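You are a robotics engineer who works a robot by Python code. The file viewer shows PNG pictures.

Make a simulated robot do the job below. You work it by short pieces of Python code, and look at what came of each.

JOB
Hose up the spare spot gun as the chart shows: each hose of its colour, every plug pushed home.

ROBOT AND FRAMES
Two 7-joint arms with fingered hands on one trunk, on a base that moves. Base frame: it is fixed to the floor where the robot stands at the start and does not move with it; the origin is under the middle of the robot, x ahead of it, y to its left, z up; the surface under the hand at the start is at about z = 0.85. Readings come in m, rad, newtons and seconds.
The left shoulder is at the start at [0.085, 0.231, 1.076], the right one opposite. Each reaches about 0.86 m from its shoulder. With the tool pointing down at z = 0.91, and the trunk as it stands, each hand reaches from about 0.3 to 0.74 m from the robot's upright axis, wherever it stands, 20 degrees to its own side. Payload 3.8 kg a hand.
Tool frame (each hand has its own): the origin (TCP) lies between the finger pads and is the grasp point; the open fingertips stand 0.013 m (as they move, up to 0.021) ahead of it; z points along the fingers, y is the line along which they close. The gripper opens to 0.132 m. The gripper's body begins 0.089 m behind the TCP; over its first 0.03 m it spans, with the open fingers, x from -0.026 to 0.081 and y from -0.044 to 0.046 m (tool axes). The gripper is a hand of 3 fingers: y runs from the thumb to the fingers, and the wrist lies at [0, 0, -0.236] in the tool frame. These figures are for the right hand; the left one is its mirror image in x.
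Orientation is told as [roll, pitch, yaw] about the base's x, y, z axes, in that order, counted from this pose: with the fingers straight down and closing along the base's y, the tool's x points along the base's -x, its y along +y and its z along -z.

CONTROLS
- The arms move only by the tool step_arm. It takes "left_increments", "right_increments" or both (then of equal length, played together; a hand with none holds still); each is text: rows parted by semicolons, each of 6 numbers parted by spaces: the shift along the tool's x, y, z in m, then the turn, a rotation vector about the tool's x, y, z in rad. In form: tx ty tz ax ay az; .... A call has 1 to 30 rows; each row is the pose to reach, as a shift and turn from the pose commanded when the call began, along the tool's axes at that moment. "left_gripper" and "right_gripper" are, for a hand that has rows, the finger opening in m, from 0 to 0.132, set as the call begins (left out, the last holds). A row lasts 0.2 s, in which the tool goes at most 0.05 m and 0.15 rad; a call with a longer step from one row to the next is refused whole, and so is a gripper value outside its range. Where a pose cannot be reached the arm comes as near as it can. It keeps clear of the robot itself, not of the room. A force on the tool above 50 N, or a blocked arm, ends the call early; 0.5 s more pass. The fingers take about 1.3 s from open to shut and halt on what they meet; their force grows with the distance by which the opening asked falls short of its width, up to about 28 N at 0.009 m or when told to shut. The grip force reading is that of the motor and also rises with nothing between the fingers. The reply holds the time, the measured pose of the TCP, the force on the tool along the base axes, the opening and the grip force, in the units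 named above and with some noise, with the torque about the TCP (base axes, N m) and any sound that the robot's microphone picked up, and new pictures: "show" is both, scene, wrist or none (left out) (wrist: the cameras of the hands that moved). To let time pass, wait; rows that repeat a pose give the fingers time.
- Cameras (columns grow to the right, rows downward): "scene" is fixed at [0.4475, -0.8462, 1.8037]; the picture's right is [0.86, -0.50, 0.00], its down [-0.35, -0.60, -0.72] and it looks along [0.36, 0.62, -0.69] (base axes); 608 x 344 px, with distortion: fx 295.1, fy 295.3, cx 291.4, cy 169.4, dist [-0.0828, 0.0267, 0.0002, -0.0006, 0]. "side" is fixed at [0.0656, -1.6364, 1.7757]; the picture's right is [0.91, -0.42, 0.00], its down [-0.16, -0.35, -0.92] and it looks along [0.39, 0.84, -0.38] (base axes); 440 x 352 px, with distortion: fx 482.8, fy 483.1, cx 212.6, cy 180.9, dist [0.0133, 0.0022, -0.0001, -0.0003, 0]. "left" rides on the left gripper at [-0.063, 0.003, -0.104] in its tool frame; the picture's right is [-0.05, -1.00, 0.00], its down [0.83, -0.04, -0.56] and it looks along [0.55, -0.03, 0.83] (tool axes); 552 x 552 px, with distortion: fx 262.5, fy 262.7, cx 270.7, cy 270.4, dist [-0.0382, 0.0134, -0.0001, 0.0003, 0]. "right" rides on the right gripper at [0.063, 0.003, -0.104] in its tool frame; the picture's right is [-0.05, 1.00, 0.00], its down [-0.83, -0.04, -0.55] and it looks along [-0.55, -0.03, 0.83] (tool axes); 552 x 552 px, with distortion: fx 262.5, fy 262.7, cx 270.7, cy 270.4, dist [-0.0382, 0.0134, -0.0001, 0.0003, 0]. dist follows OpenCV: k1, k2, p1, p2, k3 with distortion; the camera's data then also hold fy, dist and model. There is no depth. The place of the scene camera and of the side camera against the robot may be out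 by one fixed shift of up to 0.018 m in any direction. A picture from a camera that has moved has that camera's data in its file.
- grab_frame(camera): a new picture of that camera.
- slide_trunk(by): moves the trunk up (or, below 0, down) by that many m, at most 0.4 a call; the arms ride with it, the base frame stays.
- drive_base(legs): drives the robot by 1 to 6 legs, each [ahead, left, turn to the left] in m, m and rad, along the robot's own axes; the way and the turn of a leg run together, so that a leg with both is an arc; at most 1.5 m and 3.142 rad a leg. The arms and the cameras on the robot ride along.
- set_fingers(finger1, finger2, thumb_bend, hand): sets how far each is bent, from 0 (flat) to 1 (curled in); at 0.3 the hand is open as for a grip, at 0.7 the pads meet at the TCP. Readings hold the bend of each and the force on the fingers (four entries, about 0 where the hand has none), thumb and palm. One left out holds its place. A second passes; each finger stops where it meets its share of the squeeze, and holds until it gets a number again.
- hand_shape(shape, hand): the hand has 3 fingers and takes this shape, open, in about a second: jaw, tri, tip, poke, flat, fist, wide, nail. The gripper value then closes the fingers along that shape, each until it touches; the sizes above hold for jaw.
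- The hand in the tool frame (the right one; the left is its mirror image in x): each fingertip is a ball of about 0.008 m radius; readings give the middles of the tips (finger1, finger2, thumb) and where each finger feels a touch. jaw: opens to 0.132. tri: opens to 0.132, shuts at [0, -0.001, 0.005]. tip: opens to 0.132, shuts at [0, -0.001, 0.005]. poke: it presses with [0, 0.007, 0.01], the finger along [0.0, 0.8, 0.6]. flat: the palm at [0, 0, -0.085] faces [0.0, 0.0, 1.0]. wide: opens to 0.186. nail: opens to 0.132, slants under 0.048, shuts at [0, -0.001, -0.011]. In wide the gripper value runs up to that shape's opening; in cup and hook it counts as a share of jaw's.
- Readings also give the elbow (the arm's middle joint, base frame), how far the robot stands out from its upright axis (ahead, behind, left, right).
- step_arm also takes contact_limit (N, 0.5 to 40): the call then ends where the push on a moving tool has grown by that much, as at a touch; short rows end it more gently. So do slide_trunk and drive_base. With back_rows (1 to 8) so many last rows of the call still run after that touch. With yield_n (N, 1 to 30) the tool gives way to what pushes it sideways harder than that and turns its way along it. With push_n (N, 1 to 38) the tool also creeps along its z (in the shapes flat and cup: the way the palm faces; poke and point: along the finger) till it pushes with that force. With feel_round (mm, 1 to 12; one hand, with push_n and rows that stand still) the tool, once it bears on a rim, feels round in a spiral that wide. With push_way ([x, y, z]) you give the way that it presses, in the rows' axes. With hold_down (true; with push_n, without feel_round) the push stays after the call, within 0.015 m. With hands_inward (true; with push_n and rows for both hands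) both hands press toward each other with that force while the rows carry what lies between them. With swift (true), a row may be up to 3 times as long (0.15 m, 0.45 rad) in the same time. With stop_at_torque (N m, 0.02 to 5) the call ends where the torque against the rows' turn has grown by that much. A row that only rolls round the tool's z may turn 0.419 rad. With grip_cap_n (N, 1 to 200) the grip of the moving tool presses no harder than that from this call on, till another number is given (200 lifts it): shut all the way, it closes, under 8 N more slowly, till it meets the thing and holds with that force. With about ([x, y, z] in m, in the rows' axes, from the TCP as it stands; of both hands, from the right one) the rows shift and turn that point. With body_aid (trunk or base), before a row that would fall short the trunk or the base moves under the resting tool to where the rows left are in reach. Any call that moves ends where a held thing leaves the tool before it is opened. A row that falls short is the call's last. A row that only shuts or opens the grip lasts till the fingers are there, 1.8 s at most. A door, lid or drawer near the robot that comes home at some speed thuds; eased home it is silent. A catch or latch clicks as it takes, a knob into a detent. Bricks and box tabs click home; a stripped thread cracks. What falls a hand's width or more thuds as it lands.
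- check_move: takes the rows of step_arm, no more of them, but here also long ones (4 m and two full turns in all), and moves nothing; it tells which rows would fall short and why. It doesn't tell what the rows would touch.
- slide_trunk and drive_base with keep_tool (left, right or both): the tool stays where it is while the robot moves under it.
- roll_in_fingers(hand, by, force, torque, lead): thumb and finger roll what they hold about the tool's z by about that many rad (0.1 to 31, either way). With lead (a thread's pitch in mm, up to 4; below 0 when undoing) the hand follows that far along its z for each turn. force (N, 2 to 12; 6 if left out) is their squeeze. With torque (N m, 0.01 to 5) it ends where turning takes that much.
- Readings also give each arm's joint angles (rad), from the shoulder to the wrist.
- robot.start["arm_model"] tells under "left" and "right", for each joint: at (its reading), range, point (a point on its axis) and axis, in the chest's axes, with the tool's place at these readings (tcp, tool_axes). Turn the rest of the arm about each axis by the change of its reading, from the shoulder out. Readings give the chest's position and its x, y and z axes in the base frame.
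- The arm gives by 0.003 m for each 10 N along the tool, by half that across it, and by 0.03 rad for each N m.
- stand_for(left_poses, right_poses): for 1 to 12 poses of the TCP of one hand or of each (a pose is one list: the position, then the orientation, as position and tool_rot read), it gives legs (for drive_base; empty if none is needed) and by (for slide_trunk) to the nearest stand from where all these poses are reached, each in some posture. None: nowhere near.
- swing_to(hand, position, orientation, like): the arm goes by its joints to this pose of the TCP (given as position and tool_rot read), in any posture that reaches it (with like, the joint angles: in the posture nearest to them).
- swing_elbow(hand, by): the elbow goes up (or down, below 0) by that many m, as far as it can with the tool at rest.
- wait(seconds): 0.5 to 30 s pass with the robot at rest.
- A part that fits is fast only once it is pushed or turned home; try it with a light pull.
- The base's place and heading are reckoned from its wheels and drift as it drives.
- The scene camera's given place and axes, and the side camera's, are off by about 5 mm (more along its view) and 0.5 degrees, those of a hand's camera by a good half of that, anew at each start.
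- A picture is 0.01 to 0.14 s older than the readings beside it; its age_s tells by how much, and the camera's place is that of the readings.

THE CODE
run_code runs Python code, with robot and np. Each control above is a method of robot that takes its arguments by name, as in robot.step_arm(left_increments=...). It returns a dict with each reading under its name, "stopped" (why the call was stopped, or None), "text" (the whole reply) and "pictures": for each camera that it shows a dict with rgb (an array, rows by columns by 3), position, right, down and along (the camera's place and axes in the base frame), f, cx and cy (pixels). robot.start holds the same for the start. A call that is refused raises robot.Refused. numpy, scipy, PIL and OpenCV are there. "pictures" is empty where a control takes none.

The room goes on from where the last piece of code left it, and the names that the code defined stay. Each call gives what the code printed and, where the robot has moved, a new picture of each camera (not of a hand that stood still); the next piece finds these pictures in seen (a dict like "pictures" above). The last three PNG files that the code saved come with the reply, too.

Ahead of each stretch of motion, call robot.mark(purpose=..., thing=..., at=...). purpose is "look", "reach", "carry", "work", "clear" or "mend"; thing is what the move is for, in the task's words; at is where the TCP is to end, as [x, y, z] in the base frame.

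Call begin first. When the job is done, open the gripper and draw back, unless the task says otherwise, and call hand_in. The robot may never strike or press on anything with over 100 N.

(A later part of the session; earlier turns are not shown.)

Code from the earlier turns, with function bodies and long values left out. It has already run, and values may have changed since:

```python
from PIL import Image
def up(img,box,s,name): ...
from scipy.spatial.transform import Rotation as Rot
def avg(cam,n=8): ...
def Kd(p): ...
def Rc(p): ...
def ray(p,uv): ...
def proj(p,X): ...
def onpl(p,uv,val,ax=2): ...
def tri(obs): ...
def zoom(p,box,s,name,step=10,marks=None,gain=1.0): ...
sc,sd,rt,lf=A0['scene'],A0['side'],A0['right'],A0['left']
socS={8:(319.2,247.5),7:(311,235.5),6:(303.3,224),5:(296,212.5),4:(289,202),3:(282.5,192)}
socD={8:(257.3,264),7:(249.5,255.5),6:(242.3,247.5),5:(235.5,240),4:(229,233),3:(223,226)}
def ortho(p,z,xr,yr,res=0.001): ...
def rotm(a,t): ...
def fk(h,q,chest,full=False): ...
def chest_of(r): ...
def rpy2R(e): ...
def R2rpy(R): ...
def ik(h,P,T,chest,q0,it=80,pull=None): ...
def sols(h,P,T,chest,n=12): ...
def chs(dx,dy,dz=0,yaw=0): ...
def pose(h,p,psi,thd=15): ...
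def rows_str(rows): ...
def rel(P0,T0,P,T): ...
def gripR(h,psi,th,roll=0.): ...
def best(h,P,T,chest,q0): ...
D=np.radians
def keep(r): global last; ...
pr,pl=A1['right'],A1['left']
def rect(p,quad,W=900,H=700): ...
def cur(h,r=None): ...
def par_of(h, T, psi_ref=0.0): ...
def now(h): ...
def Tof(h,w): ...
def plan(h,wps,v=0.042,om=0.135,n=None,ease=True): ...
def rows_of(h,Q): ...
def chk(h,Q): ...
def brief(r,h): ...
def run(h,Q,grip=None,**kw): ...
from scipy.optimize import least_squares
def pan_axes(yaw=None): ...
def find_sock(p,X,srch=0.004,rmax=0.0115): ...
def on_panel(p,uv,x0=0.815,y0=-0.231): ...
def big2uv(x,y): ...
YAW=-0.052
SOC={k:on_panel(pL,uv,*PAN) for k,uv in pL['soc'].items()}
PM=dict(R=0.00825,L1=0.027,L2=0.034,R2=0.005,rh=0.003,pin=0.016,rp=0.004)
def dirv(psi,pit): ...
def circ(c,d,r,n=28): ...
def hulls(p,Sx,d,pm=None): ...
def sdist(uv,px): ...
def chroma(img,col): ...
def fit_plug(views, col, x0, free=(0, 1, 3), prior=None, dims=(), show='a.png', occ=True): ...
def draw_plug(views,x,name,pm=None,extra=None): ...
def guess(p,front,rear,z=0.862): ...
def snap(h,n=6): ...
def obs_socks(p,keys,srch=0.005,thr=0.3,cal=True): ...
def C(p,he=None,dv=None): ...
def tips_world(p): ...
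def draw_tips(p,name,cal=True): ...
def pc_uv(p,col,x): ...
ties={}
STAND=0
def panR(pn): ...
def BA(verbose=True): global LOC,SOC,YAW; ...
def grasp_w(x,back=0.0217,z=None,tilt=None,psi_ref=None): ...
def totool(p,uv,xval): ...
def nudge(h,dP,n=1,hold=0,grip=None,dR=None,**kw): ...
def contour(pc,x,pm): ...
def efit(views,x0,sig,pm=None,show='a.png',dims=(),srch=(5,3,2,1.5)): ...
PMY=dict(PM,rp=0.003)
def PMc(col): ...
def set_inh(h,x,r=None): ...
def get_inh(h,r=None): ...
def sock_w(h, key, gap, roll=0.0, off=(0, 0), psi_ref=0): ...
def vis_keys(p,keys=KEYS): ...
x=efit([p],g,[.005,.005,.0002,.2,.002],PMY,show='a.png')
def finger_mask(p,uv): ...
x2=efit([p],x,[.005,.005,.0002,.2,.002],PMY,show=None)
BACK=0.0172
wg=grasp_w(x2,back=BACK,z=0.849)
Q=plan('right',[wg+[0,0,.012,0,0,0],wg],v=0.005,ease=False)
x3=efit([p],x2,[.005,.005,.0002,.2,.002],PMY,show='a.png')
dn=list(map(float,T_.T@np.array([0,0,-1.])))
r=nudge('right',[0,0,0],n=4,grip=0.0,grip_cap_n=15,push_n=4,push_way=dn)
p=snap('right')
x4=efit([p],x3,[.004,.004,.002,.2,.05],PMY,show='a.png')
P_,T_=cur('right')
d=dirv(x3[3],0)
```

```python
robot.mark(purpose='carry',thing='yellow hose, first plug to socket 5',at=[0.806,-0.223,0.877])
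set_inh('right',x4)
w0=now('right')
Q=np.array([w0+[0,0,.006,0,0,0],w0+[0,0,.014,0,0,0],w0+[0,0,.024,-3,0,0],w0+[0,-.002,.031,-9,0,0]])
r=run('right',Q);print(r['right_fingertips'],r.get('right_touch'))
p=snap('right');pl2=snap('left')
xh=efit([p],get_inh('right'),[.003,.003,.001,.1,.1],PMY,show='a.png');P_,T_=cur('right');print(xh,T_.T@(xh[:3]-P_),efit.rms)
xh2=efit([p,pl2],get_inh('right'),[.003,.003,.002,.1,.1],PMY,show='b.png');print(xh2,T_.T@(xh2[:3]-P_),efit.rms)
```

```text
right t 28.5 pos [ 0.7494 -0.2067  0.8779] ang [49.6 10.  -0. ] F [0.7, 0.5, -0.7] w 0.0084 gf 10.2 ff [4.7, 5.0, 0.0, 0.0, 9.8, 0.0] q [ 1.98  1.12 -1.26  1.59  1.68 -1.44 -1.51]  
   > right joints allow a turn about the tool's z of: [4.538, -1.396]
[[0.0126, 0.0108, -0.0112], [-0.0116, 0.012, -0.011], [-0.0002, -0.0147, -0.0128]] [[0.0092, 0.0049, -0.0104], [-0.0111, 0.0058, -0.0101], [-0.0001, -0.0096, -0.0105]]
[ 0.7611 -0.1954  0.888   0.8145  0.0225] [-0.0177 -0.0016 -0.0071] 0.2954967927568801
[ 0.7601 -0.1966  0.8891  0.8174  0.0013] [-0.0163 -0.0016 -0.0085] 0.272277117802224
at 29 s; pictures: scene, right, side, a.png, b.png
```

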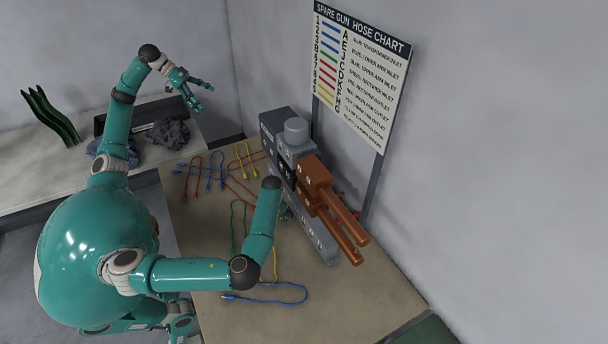

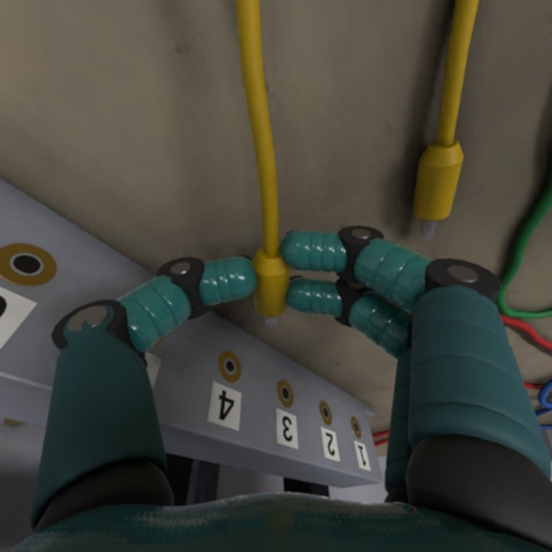

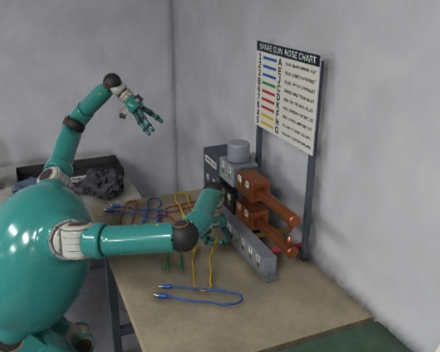

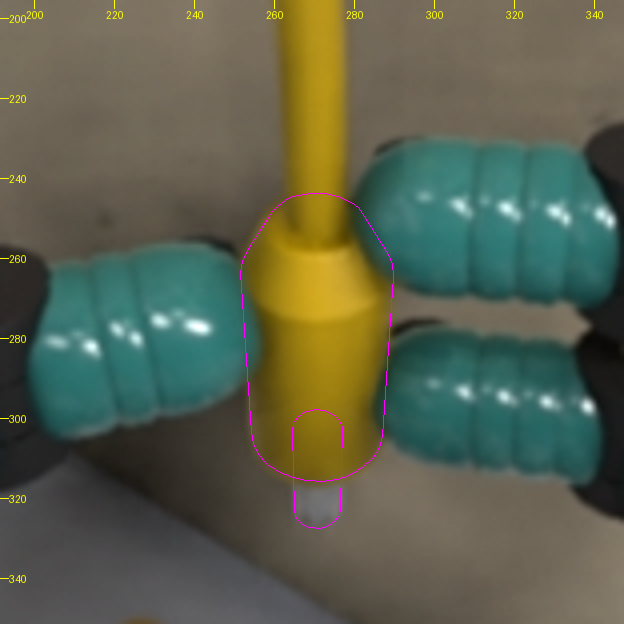

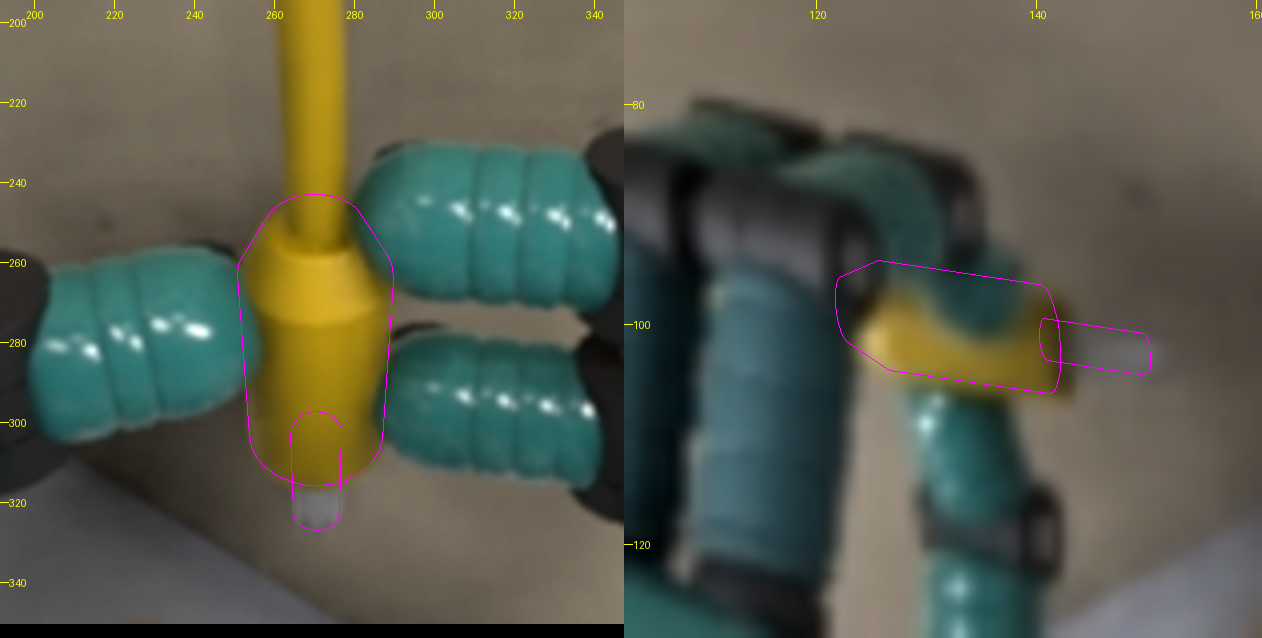

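```python
set_inh('right',xh)
wp=sock_w('right','5',0.024);print(wp)
mid=np.r_[0.762,-0.218,0.879,20,wp[4],0]
Q=plan('right',[mid,wp],v=0.02,om=0.12)
r=run('right',Q);print(r.get('right_touch'))
p=snap('right');p['stand']=STAND
xh=efit([p],get_inh('right'),[.002,.002,.001,.1,.05],PMY,show='a.png');print(xh-get_inh('right'))
zoom(p,(200,220,340,390),6,'b.png',gain=1.4,marks=proj(C(p),[SOC['5'],xh[:3]+dirv(xh[3],xh[4])*.016,xh[:3]+dirv(xh[3],xh[4])*.024]))
pl2=snap('left');zoom(pl2,(110,80,210,160),9,'c.png',gain=1.4,marks=proj(C(pl2),[SOC['5'],xh[:3]+dirv(xh[3],xh[4])*.016]))
```

```text
[ 0.7845 -0.2209  0.8771 -0.4249  8.7383  0.    ]
right t 30.8 pos [ 0.7831 -0.2237  0.8784] ang [-0.6  8.8  0.1] F [-0.4, 0.1, -0.6] w 0.0083 gf 10.5 ff [4.6, 5.1, 0.1, 0.0, 9.5, 0.1] q [ 2.05  1.04 -1.35  1.45  1.59 -1.48 -0.68]  
   > right joints allow a turn about the tool's z of: [3.665, -2.269]
[[0.0088, 0.0056, -0.0099], [-0.011, 0.0062, -0.0098], [0.0001, -0.0089, -0.0106]]
[ 0.0025 -0.     -0.0001  0.0135  0.0411]
at 32 s; pictures: scene, right, side, a.png, b.png, c.png
```

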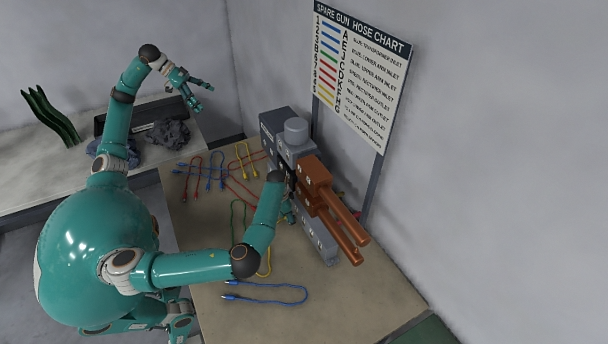

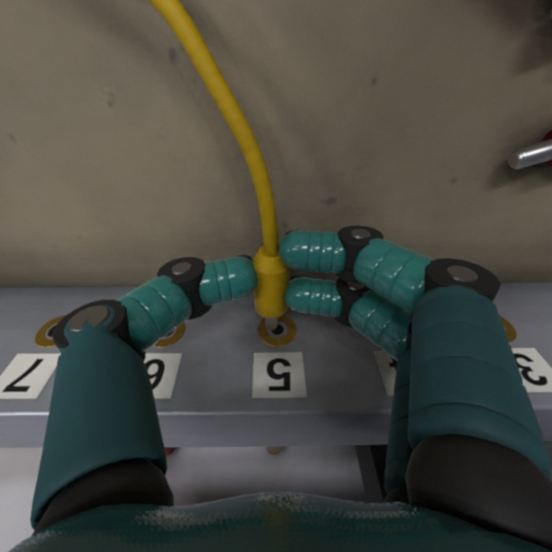

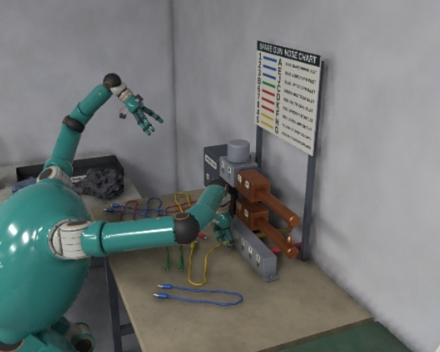

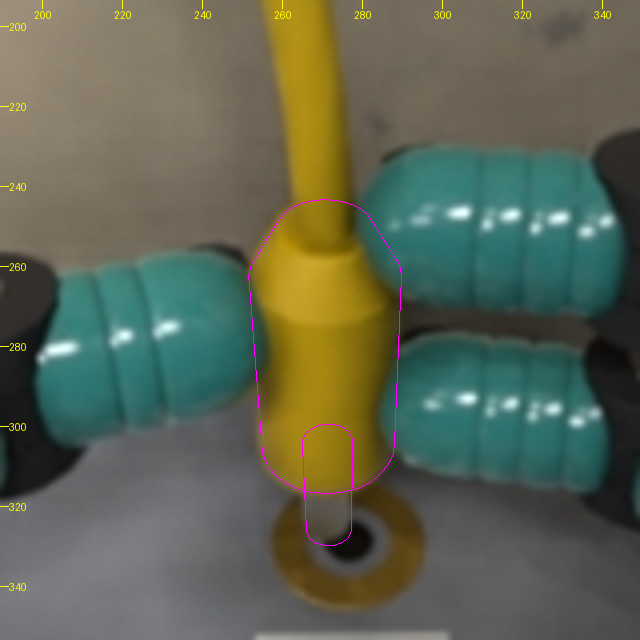

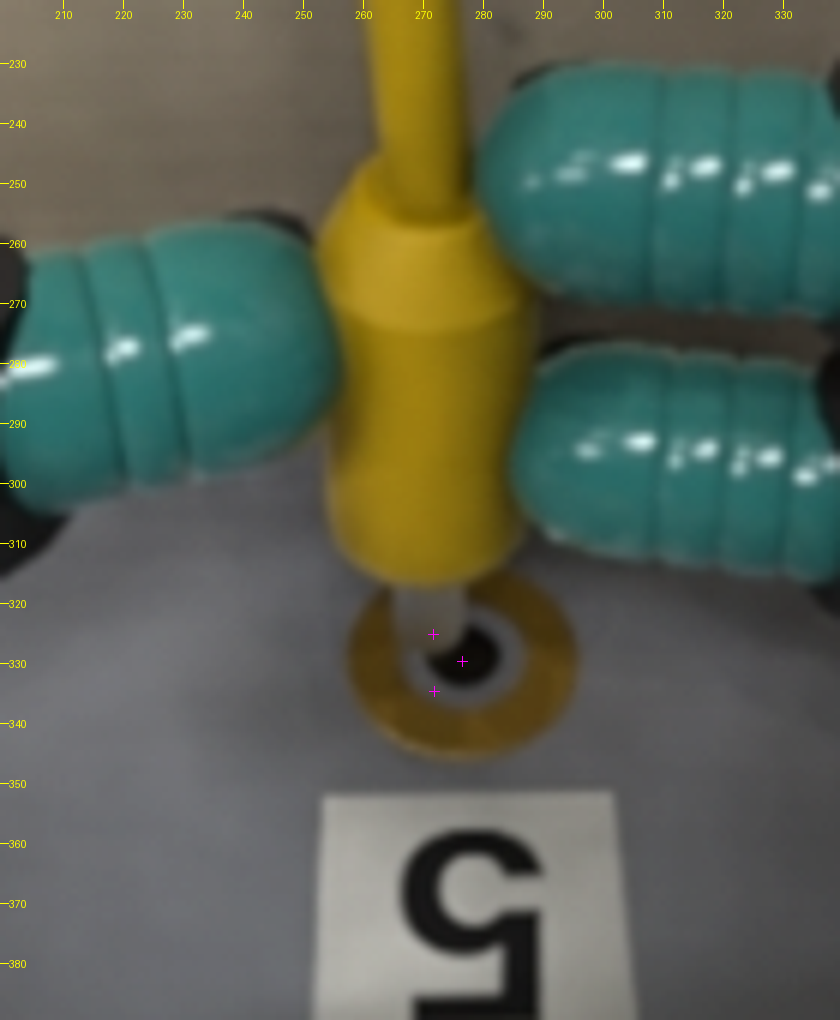

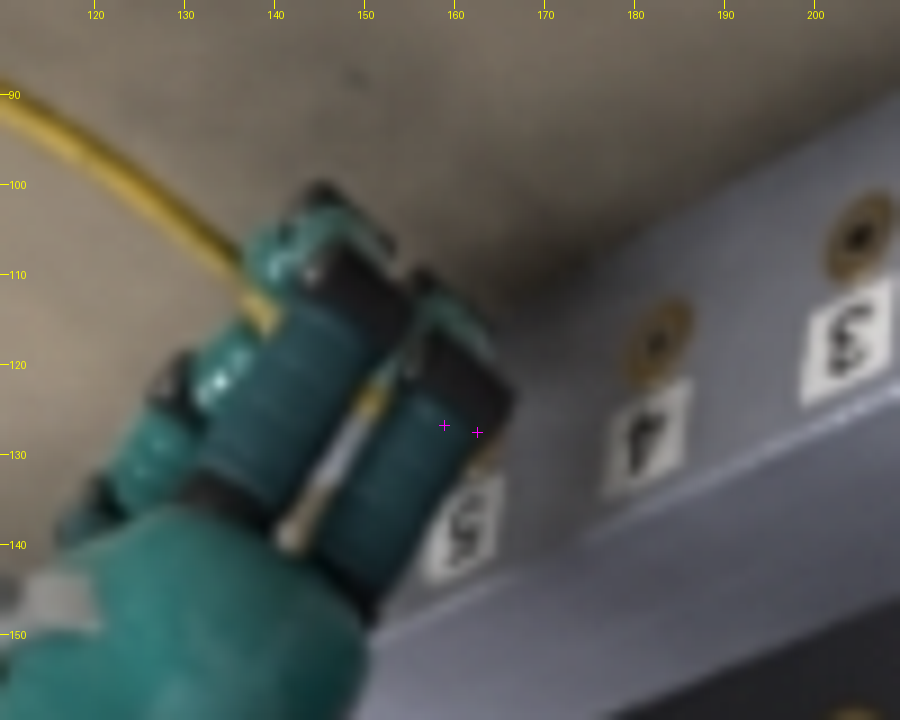

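```python
def align_err(h,p,key,xh,use_img=True):
    n,e1,e2=pan_axes();pc=C(p);S_=SOC[key]
    tip=xh[:3]+dirv(xh[3],xh[4])*PM['pin'];e=S_-tip
    return np.array([e@n,e@e1,e@e2]),np.degrees([YAW-xh[3],-xh[4]])
xm=(xh+get_inh('right'))/2;set_inh('right',xm)
e,a=align_err('right',p,'5',xm);print(e,a)
n,e1,e2=pan_axes()
def ins_rows(h,e,a,steps):
    # rows that turn the plug square about its pin's tip, cancel the side error, then go along the socket's axis
    n,e1,e2=pan_axes();P0,T0=cur(h);x=get_inh(h);tip=x[:3]+dirv(x[3],x[4])*PM['pin']
    dR=Rot.from_rotvec(D(a[0])*e2-D(a[1])*e1).as_matrix();rows=[]
    for s in steps:
        P=tip+dR@(P0-tip)+e1*e[1]+e2*e[2]+n*s;rows.append(rel(P0,T0,P,dR@T0))
    return rows
robot.mark(purpose='work',thing='yellow plug into socket 5',at=[0.807,-0.222,0.877])
rows=ins_rows('right',e,a,[e[0]-0.004,e[0]-0.002]+list(e[0]+np.arange(0.001,0.0161,0.003)))
r=keep(robot.step_arm(right_increments=rows_str(rows),contact_limit=5));brief(r,'right');print(r.get('right_touch'))
p=snap('right')
xh=efit([p],get_inh('right'),[.002,.002,.001,.1,.05],PMY,show='a.png');print(xh-get_inh('right'),align_err('right',p,'5',xh))
zoom(p,(200,220,340,390),6,'b.png',gain=1.4,marks=proj(C(p),[SOC['5']]))
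```

```text
[ 0.008   0.0028 -0.0016] [-0.257 -1.258]
right t 33.8 pos [ 0.7974 -0.2205  0.8761] ang [-0.9  7.6  0.3] F [1.5, 0.2, -0.1] w 0.0079 gf 15.1 ff [5.8, 6.5, 0.0, 0.0, 13.0, 0.0] q [ 2.05  0.99 -1.34  1.35  1.6  -1.5  -0.73] STOP stopped in row 7 (right hand): the force on the tool changed by as much as was asked; the commanded pose now lies on the row's line, as far along as the tool got
   > right joints allow a turn about the tool's z of: [3.665, -2.269]
   > stopped in row 7 (right hand): the force on the tool changed by as much as was asked; the commanded pose now lies on the row's line, as far along as the tool got
[[0.0085, 0.0046, -0.0097], [-0.0109, 0.0056, -0.0089], [0.0003, -0.0081, -0.0107]]
[ 0.0022 -0.0011  0.0013 -0.0046  0.0635] (array([-0.0085,  0.0001, -0.0009]), array([ 0.3748, -3.6849]))
at 34 s; pictures: scene, right, side, a.png, b.png
```

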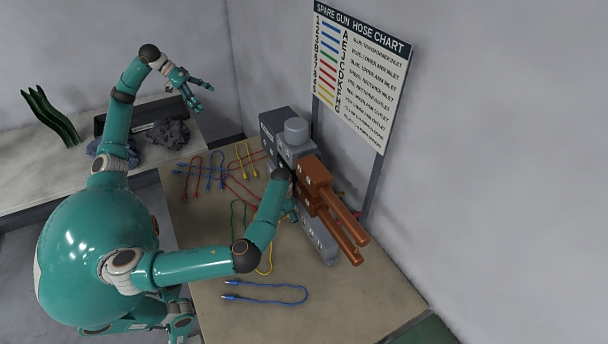

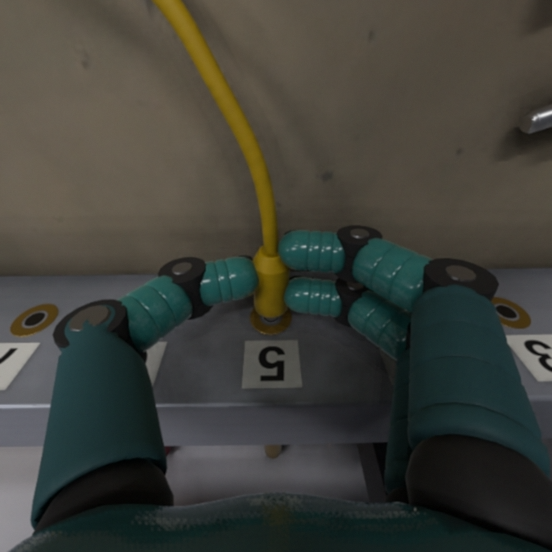

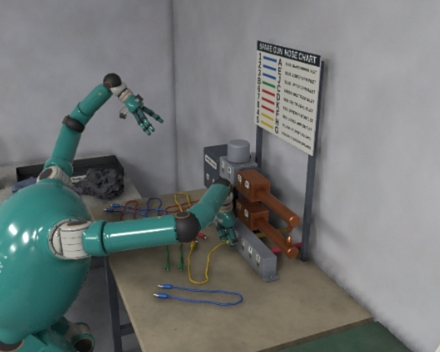

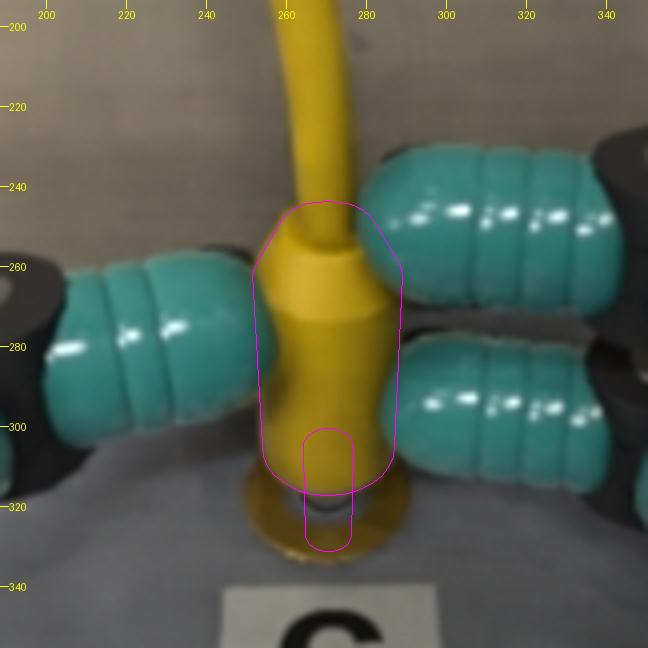

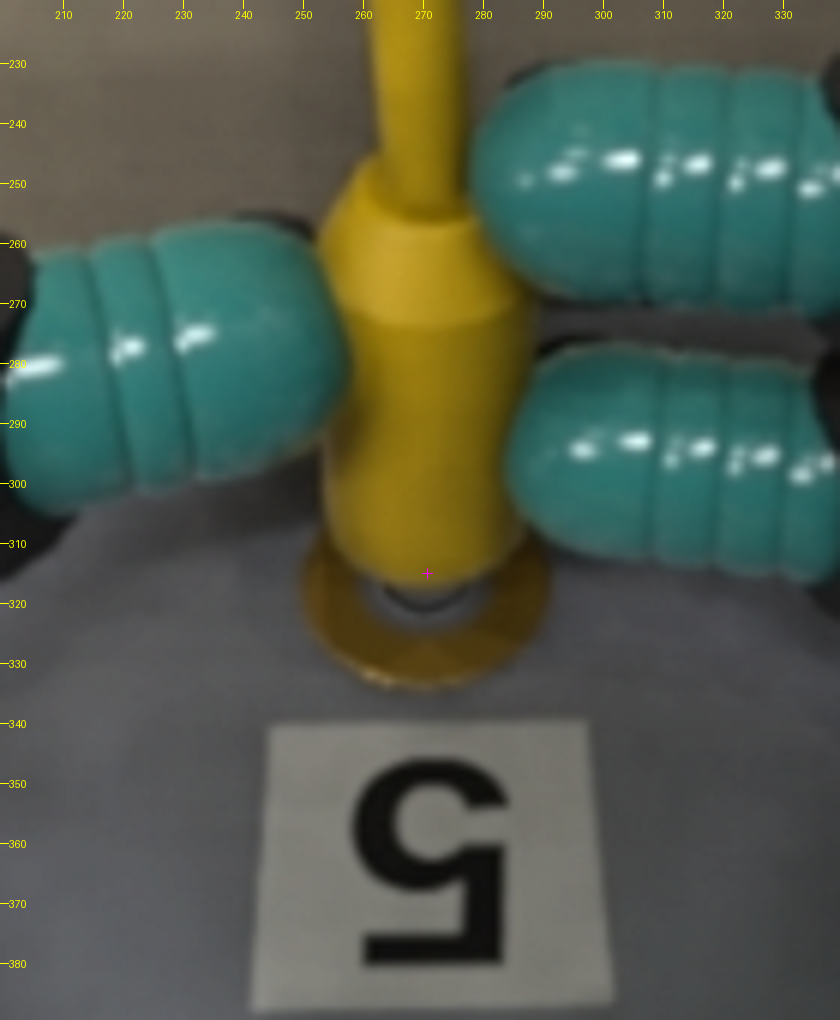

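```python
r=nudge('right',n*0.011,n=6,contact_limit=14);print(r.get('right_touch'),r['right_wrist_torque'])
p=snap('right')
xh=efit([p],get_inh('right'),[.003,.002,.001,.1,.05],PMY,show=None);print(xh-get_inh('right'),align_err('right',p,'5',xh))
zoom(p,(200,220,340,390),6,'b.png',gain=1.4,marks=proj(C(p),[SOC['5']]))
```

```text
right t 35.8 pos [ 0.8023 -0.2206  0.8766] ang [-0.7  7.2  0.2] F [-3.5, 0.7, 1.2] w 0.0079 gf 15.3 ff [7.5, 7.5, 0.1, 0.0, 15.0, 0.0] q [ 2.05  0.97 -1.34  1.31  1.6  -1.51 -0.76] STOP stopped in row 6 (right hand): the force on the tool changed by as much as was asked; the commanded pose now lies on the row's line, as far along as the tool got
   > right joints allow a turn about the tool's z of: [3.665, -2.094]
   > stopped in row 6 (right hand): the force on the tool changed by as much as was asked; the commanded pose now lies on the row's line, as far along as the tool got
[[0.009, 0.0046, -0.0089], [-0.0104, 0.0057, -0.0088], [0.0009, -0.0078, -0.0105]] [0.0, -0.02, 0.01]
[-0.0007 -0.0004 -0.0001 -0.0113  0.0525] (array([-0.0106, -0.0007,  0.0004]), array([ 0.4893, -2.66  ]))
at 36 s; pictures: scene, right, side, b.png
```

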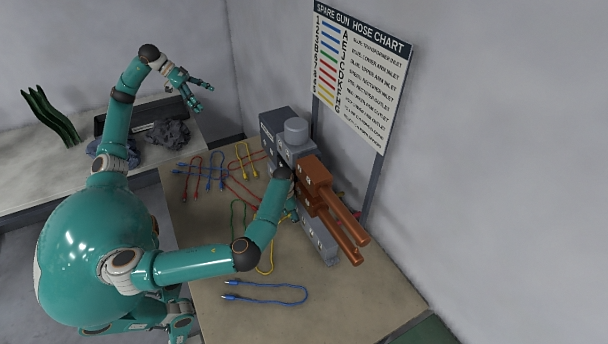

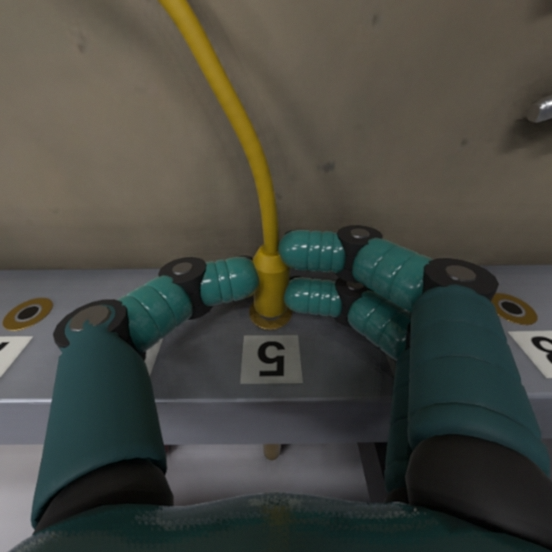

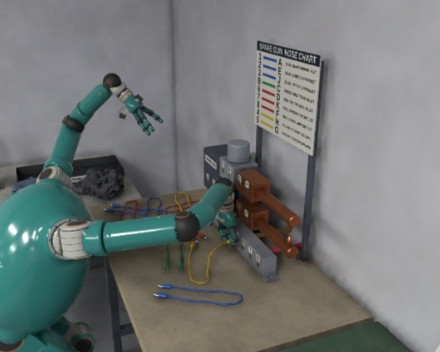

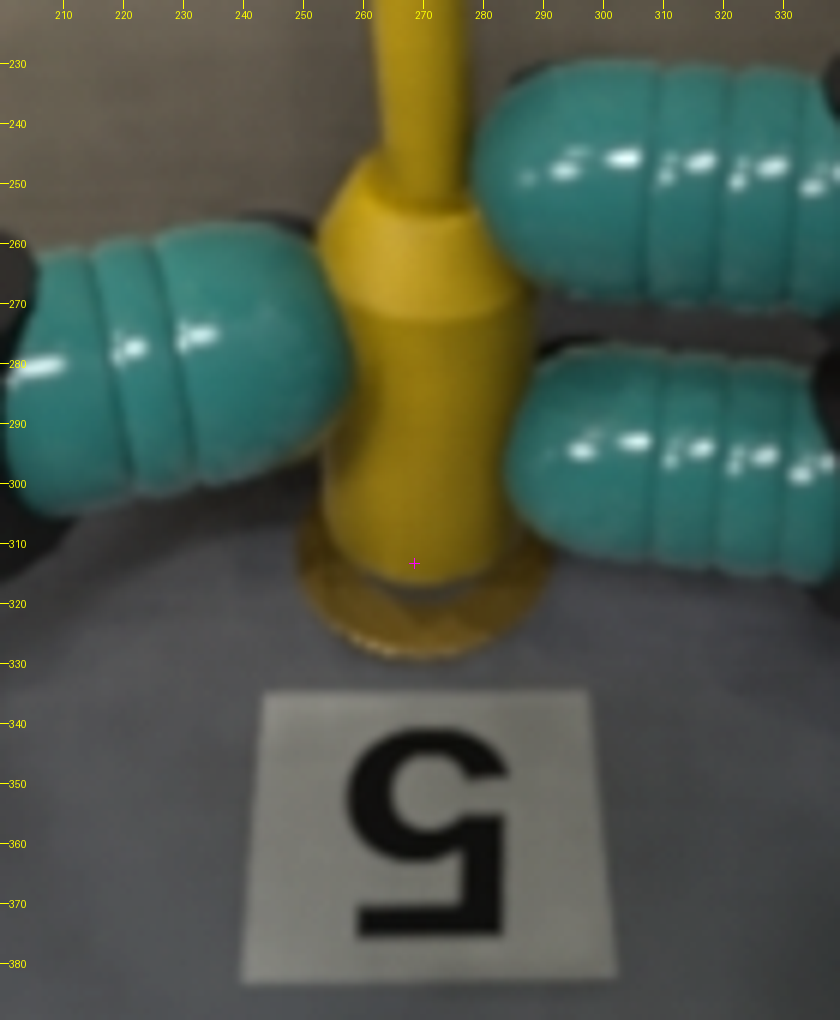

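```python
def push(h,F,rows=5,way=None,**kw):
    P_,T_=cur(h);way=pan_axes()[0] if way is None else np.array(way,float)
    return nudge(h,[0,0,0],n=rows,push_n=F,push_way=list(map(float,T_.T@way)),**kw)
r=push('right',20,5);print(r['text'])
p=snap('right')
zoom(p,(200,220,340,390),6,'b.png',gain=1.4,marks=proj(C(p),[SOC['5']]))
```

```text
right t 37.0 pos [ 0.8064 -0.2221  0.875 ] ang [-0.5  7.   0.2] F [-12.9, -0.2, 3.0] w 0.0078 gf 14.6 ff [9.0, 7.3, 0.0, 0.0, 16.4, 0.1] q [ 2.05  0.95 -1.34  1.28  1.6  -1.52 -0.78]  
   > right joints allow a turn about the tool's z of: [3.665, -2.094]
   > heard: snap
time: 37.0
left_position: [0.6578, 0.1707, 1.25]
left_tool_rot: [-0.008, 0.788, 2.522]
left_wrist_force: [0.3, 0.2, -0.3]
left_mean force: [-0.08, -0.06, -0.02]
left_wrist_torque: [0.02, 0.03, 0.02]
left_width: 0.1319
left_gripper_force: 0.0
left_shape: jaw
left_bend: [0.3, 0.3, 0.3]
left_finger forces: [0.0, 0.0, 0.0, 0.0, 0.1, 0.0]
left_fingertips: [[-0.0121, 0.0741, 0.0046], [0.0125, 0.0736, 0.006], [-0.0001, -0.0747, 0.0031]]
left_joint angles: [2.648, 1.58, -1.19, 1.714, -1.162, 1.499, 1.857]
left_elbow: [0.3814, 0.4376, 1.2167]
right_position: [0.8064, -0.2221, 0.875]
right_tool_rot: [0.003, -0.123, -0.009]
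right_wrist_force: [-12.9, -0.2, 3.0]
right_mean force: [-11.8, -0.68, 1.22]
right_wrist_torque: [-0.04, -0.15, 0.02]
right_width: 0.0078
right_gripper_force: 14.6
right_shape: nail
right_bend: [0.73, 0.73, 0.57]
right_finger forces: [9.0, 7.3, 0.0, 0.0, 16.4, 0.1]
right_fingertips: [[0.0123, 0.0101, -0.0108], [-0.0115, 0.0112, -0.0109], [-0.0002, -0.0133, -0.012]]
right_touch: [[0.0092, 0.0052, -0.0095], [-0.0108, 0.0056, -0.0095], [0.0003, -0.008, -0.0108]]
right_joint angles: [2.046, 0.953, -1.337, 1.278, 1.602, -1.515, -0.775]
right_elbow: [0.5472, -0.4102, 1.0962]
right joints allow a turn about the tool's z of: [3.665, -2.094]
trunk travel left (down, up): [-0.352, 0.129]
robot x, y, heading: [0.1577, -0.0506, 0.003]
stands out: [0.678, 0.28, 0.556, 0.43]
chest position: [0.2032, -0.0504, 1.0512]
chest axes: [[0.8763, 0.0012, -0.4817], [-0.0014, 1.0, 0.0], [0.4817, 0.0007, 0.8763]]
heard: snap
at 37 s; pictures: scene, right, side, b.png
```

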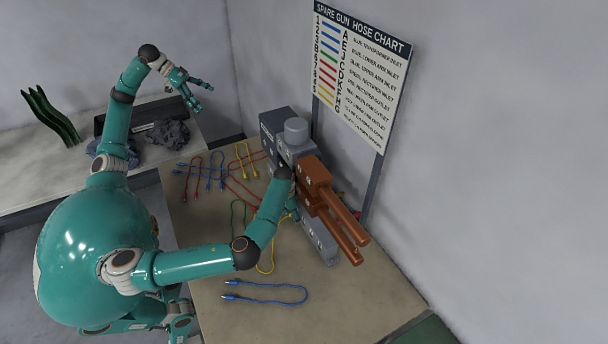

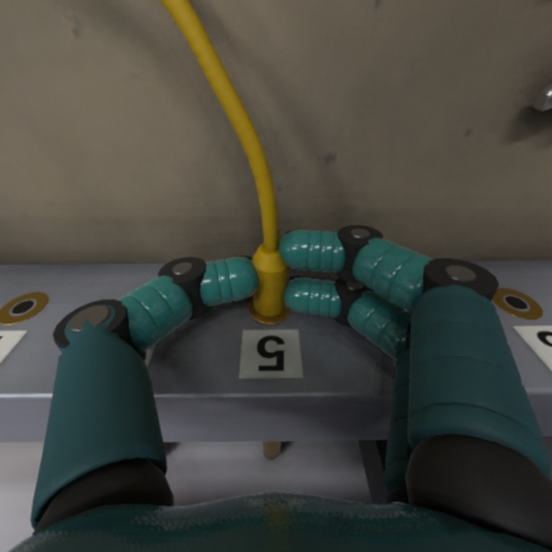

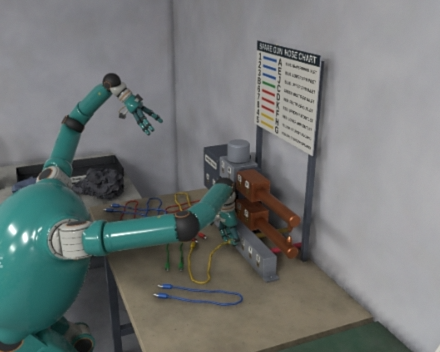

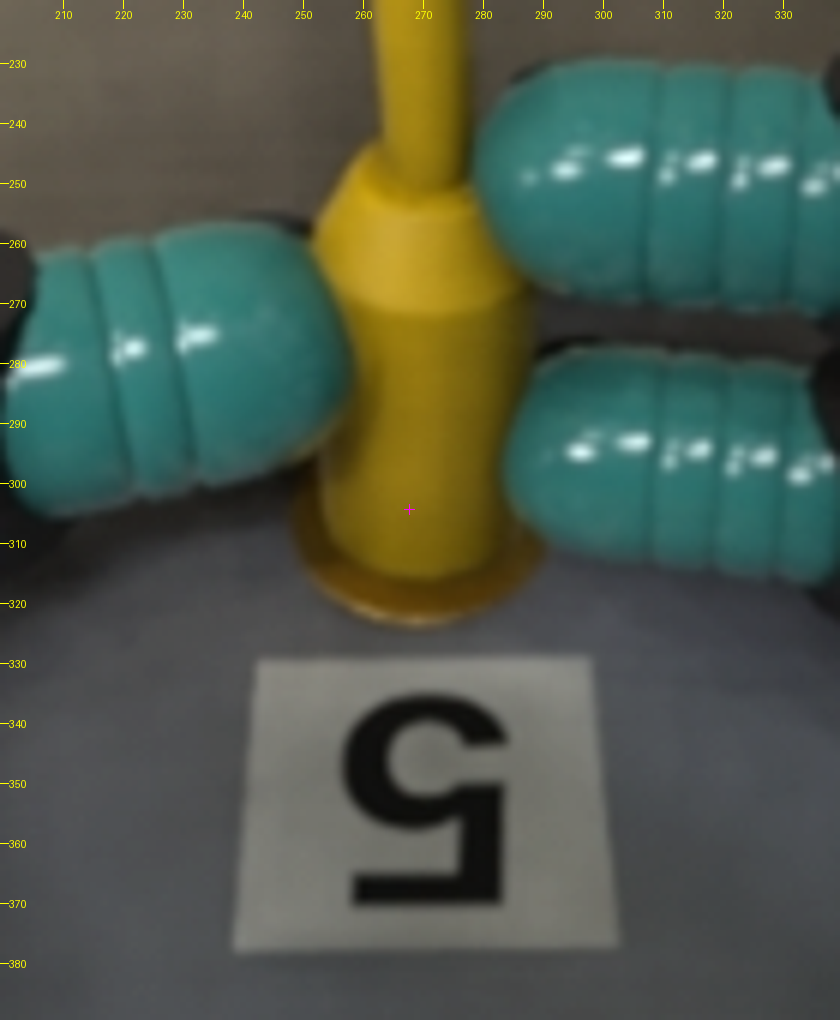

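```python
r=push('right',20,4);print(r['right_mean force'],r['right_touch'],r['right_wrist_torque'])
p=snap('right')
zoom(p,(200,220,340,390),6,'b.png',gain=1.4,marks=proj(C(p),[SOC['5']]))
```

```text
right t 38.0 pos [ 0.8071 -0.2213  0.8755] ang [-0.5  6.9  0.2] F [-19.7, -0.1, 1.7] w 0.0079 gf 15.2 ff [11.6, 7.2, 0.0, 0.0, 17.3, 0.1] q [ 2.05  0.95 -1.34  1.26  1.6  -1.52 -0.78]  
   > right joints allow a turn about the tool's z of: [3.665, -2.094]
[-16.81, -0.78, 1.6] [[0.0095, 0.0051, -0.009], [-0.0099, 0.0057, -0.0096], [0.0001, -0.0094, -0.0104]] [-0.03, -0.16, 0.01]
at 38 s; pictures: scene, side, b.png
```

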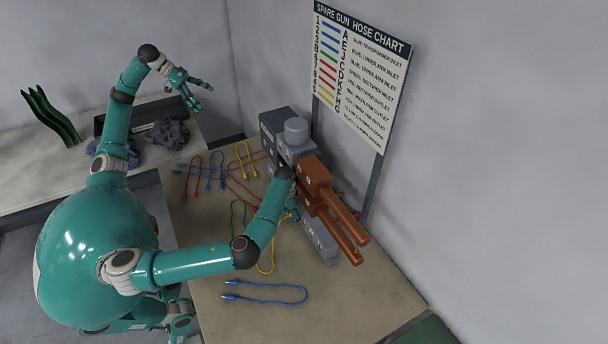

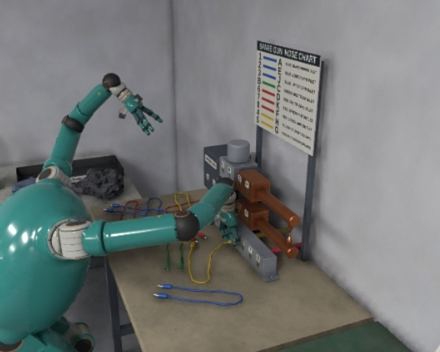

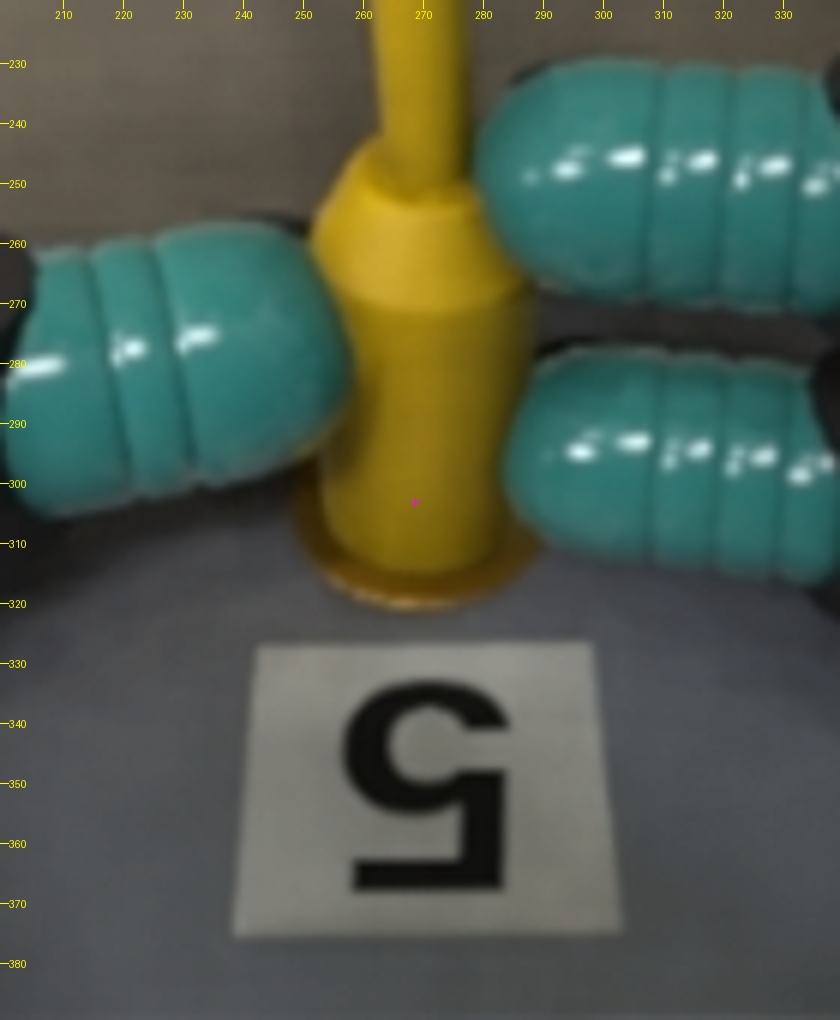

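```python
r=push('right',4,4,way=-n);print(r['right_mean force'])
p=snap('right')
zoom(p,(200,220,340,390),6,'b.png',gain=1.4,marks=proj(C(p),[SOC['5']]))
```

```text
right t 39.1 pos [ 0.8051 -0.2217  0.8755] ang [-0.8  7.3  0.4] F [10.7, -0.2, 1.3] w 0.0073 gf 15.0 ff [5.0, 7.7, 0.0, 0.0, 14.2, 0.0] q [ 2.04  0.96 -1.33  1.3   1.6  -1.51 -0.76]  
   > right joints allow a turn about the tool's z of: [3.665, -2.094]
[1.66, -0.89, 1.47]
at 39 s; pictures: scene, left, side, b.png
```

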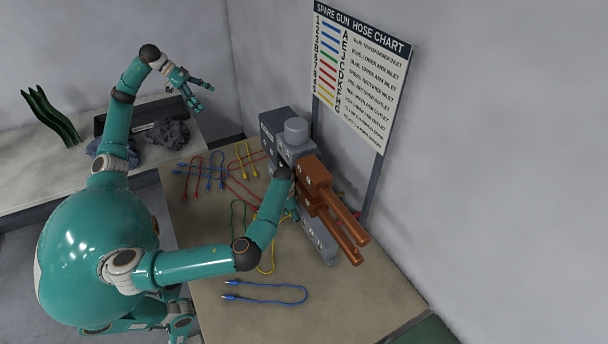

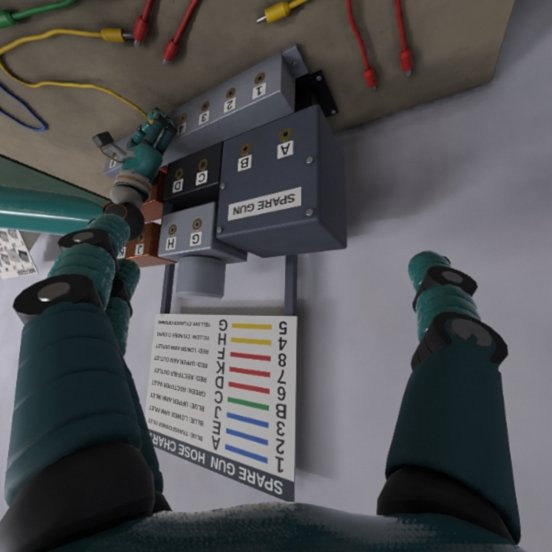

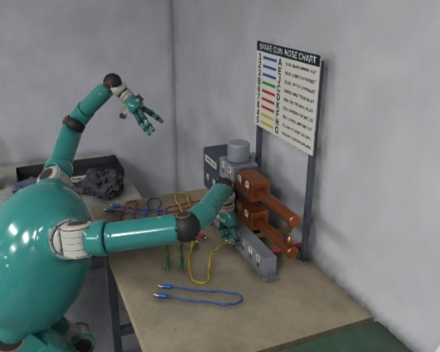

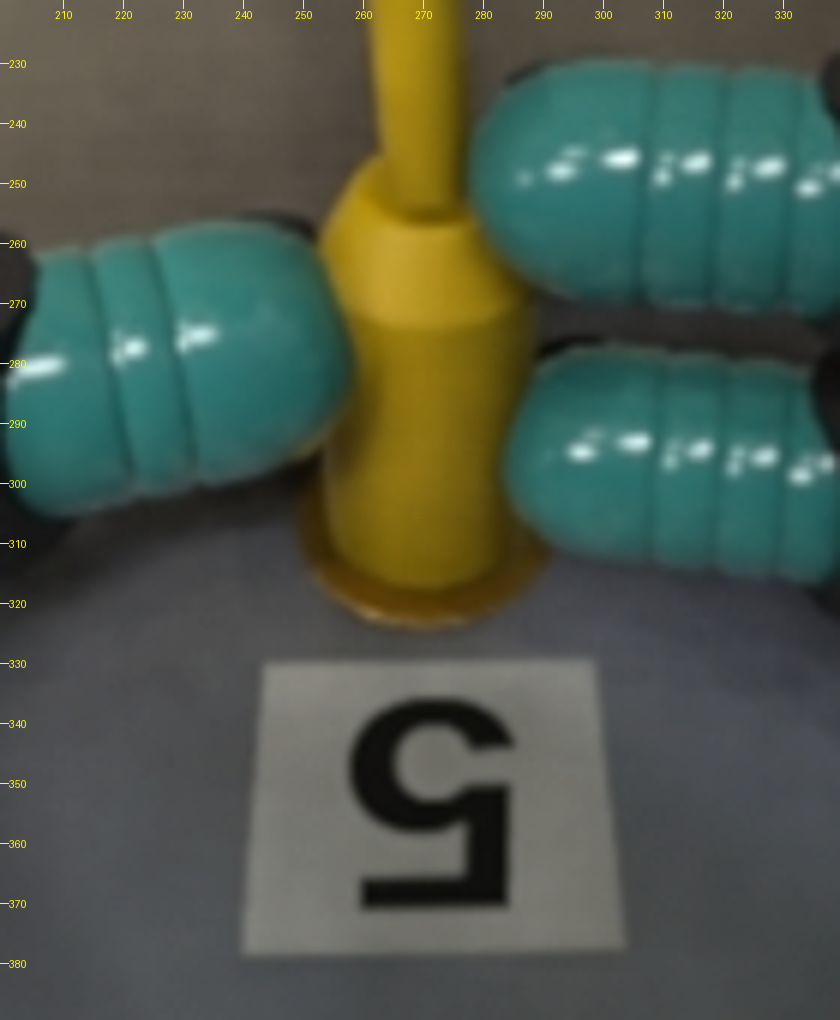

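```python
SEAT5=p
# register the fixed cameras to the socket layout
def reg_fixed(p0,obs,pts):
    def cam(v):
        q=dict(p0);R=Rc(p0)@Rot.from_rotvec(v[3:]).as_matrix();q['position']=p0['position']+v[:3];q['right'],q['down'],q['along']=R.T;return q
    s=least_squares(lambda v:np.r_[((proj(cam(v),pts)-np.array(obs))/.5).ravel(),v[:3]/.015,v[3:]/.01],np.zeros(6));print(s.x,np.abs(s.fun[:-6]).mean()*.5);return cam(s.x)
ks=['8','7','6','5','4','3']
oS=[socS[int(k)] for k in ks]+[(264.5,145.5),(279.8,146.8),(299.5,172),(308.2,184.5),(232.7,250.5),(245.7,249)]
oD=[socD[int(k)] for k in ks]+[(207.3,181),(222.2,170),(239,184),(246.5,190.3),(167.3,266),(181,266.3)]
pts=[SOC[k] for k in ks+['A','G','J','K']]+[ties['g1'],ties['g2']]
SC=reg_fixed(sc,oS,pts);SD=reg_fixed(sd,oD,pts)
def fixed(n=6):
    a=dict(SC);a['rgb']=avg('scene',n)['rgb'];b=dict(SD);b['rgb']=avg('side',n)['rgb'];return a,b
TZ=0.8515;PZ=TZ+0.008
def overview(name='a.png',name2='b.png'):
    a,b=fixed();a2=dict(a);a2['rgb']=np.clip(a['rgb']*1.3,0,255).astype(np.uint8)
    ortho(a2,0.857,(0.33,0.98),(-0.62,0.42),res=0.0009).save(name)
    if name2:
        i1=zoom(a,(150,95,390,320),4,None,step=0,gain=1.3);i2=zoom(b,(100,125,310,350),4,None,step=0,gain=1.2)
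        Image.fromarray(np.hstack([np.array(i1),np.array(i2)])).save(name2)
    return a,b
overview()
q=dict(C(pl));q['rgb']=np.clip(pl['rgb']*1.4,0,255).astype(np.uint8);ortho(q,0.857,(0.35,0.75),(-0.2,0.42),res=0.0005).save('c.png')
```

```text
[-0.0057  0.0067  0.0098  0.0019  0.0036  0.0012] 0.27056070358479306
[-0.0011  0.0094  0.0143 -0.0009  0.0053  0.0028] 0.15926712267429957
at 39 s; pictures: a.png, b.png, c.png
```

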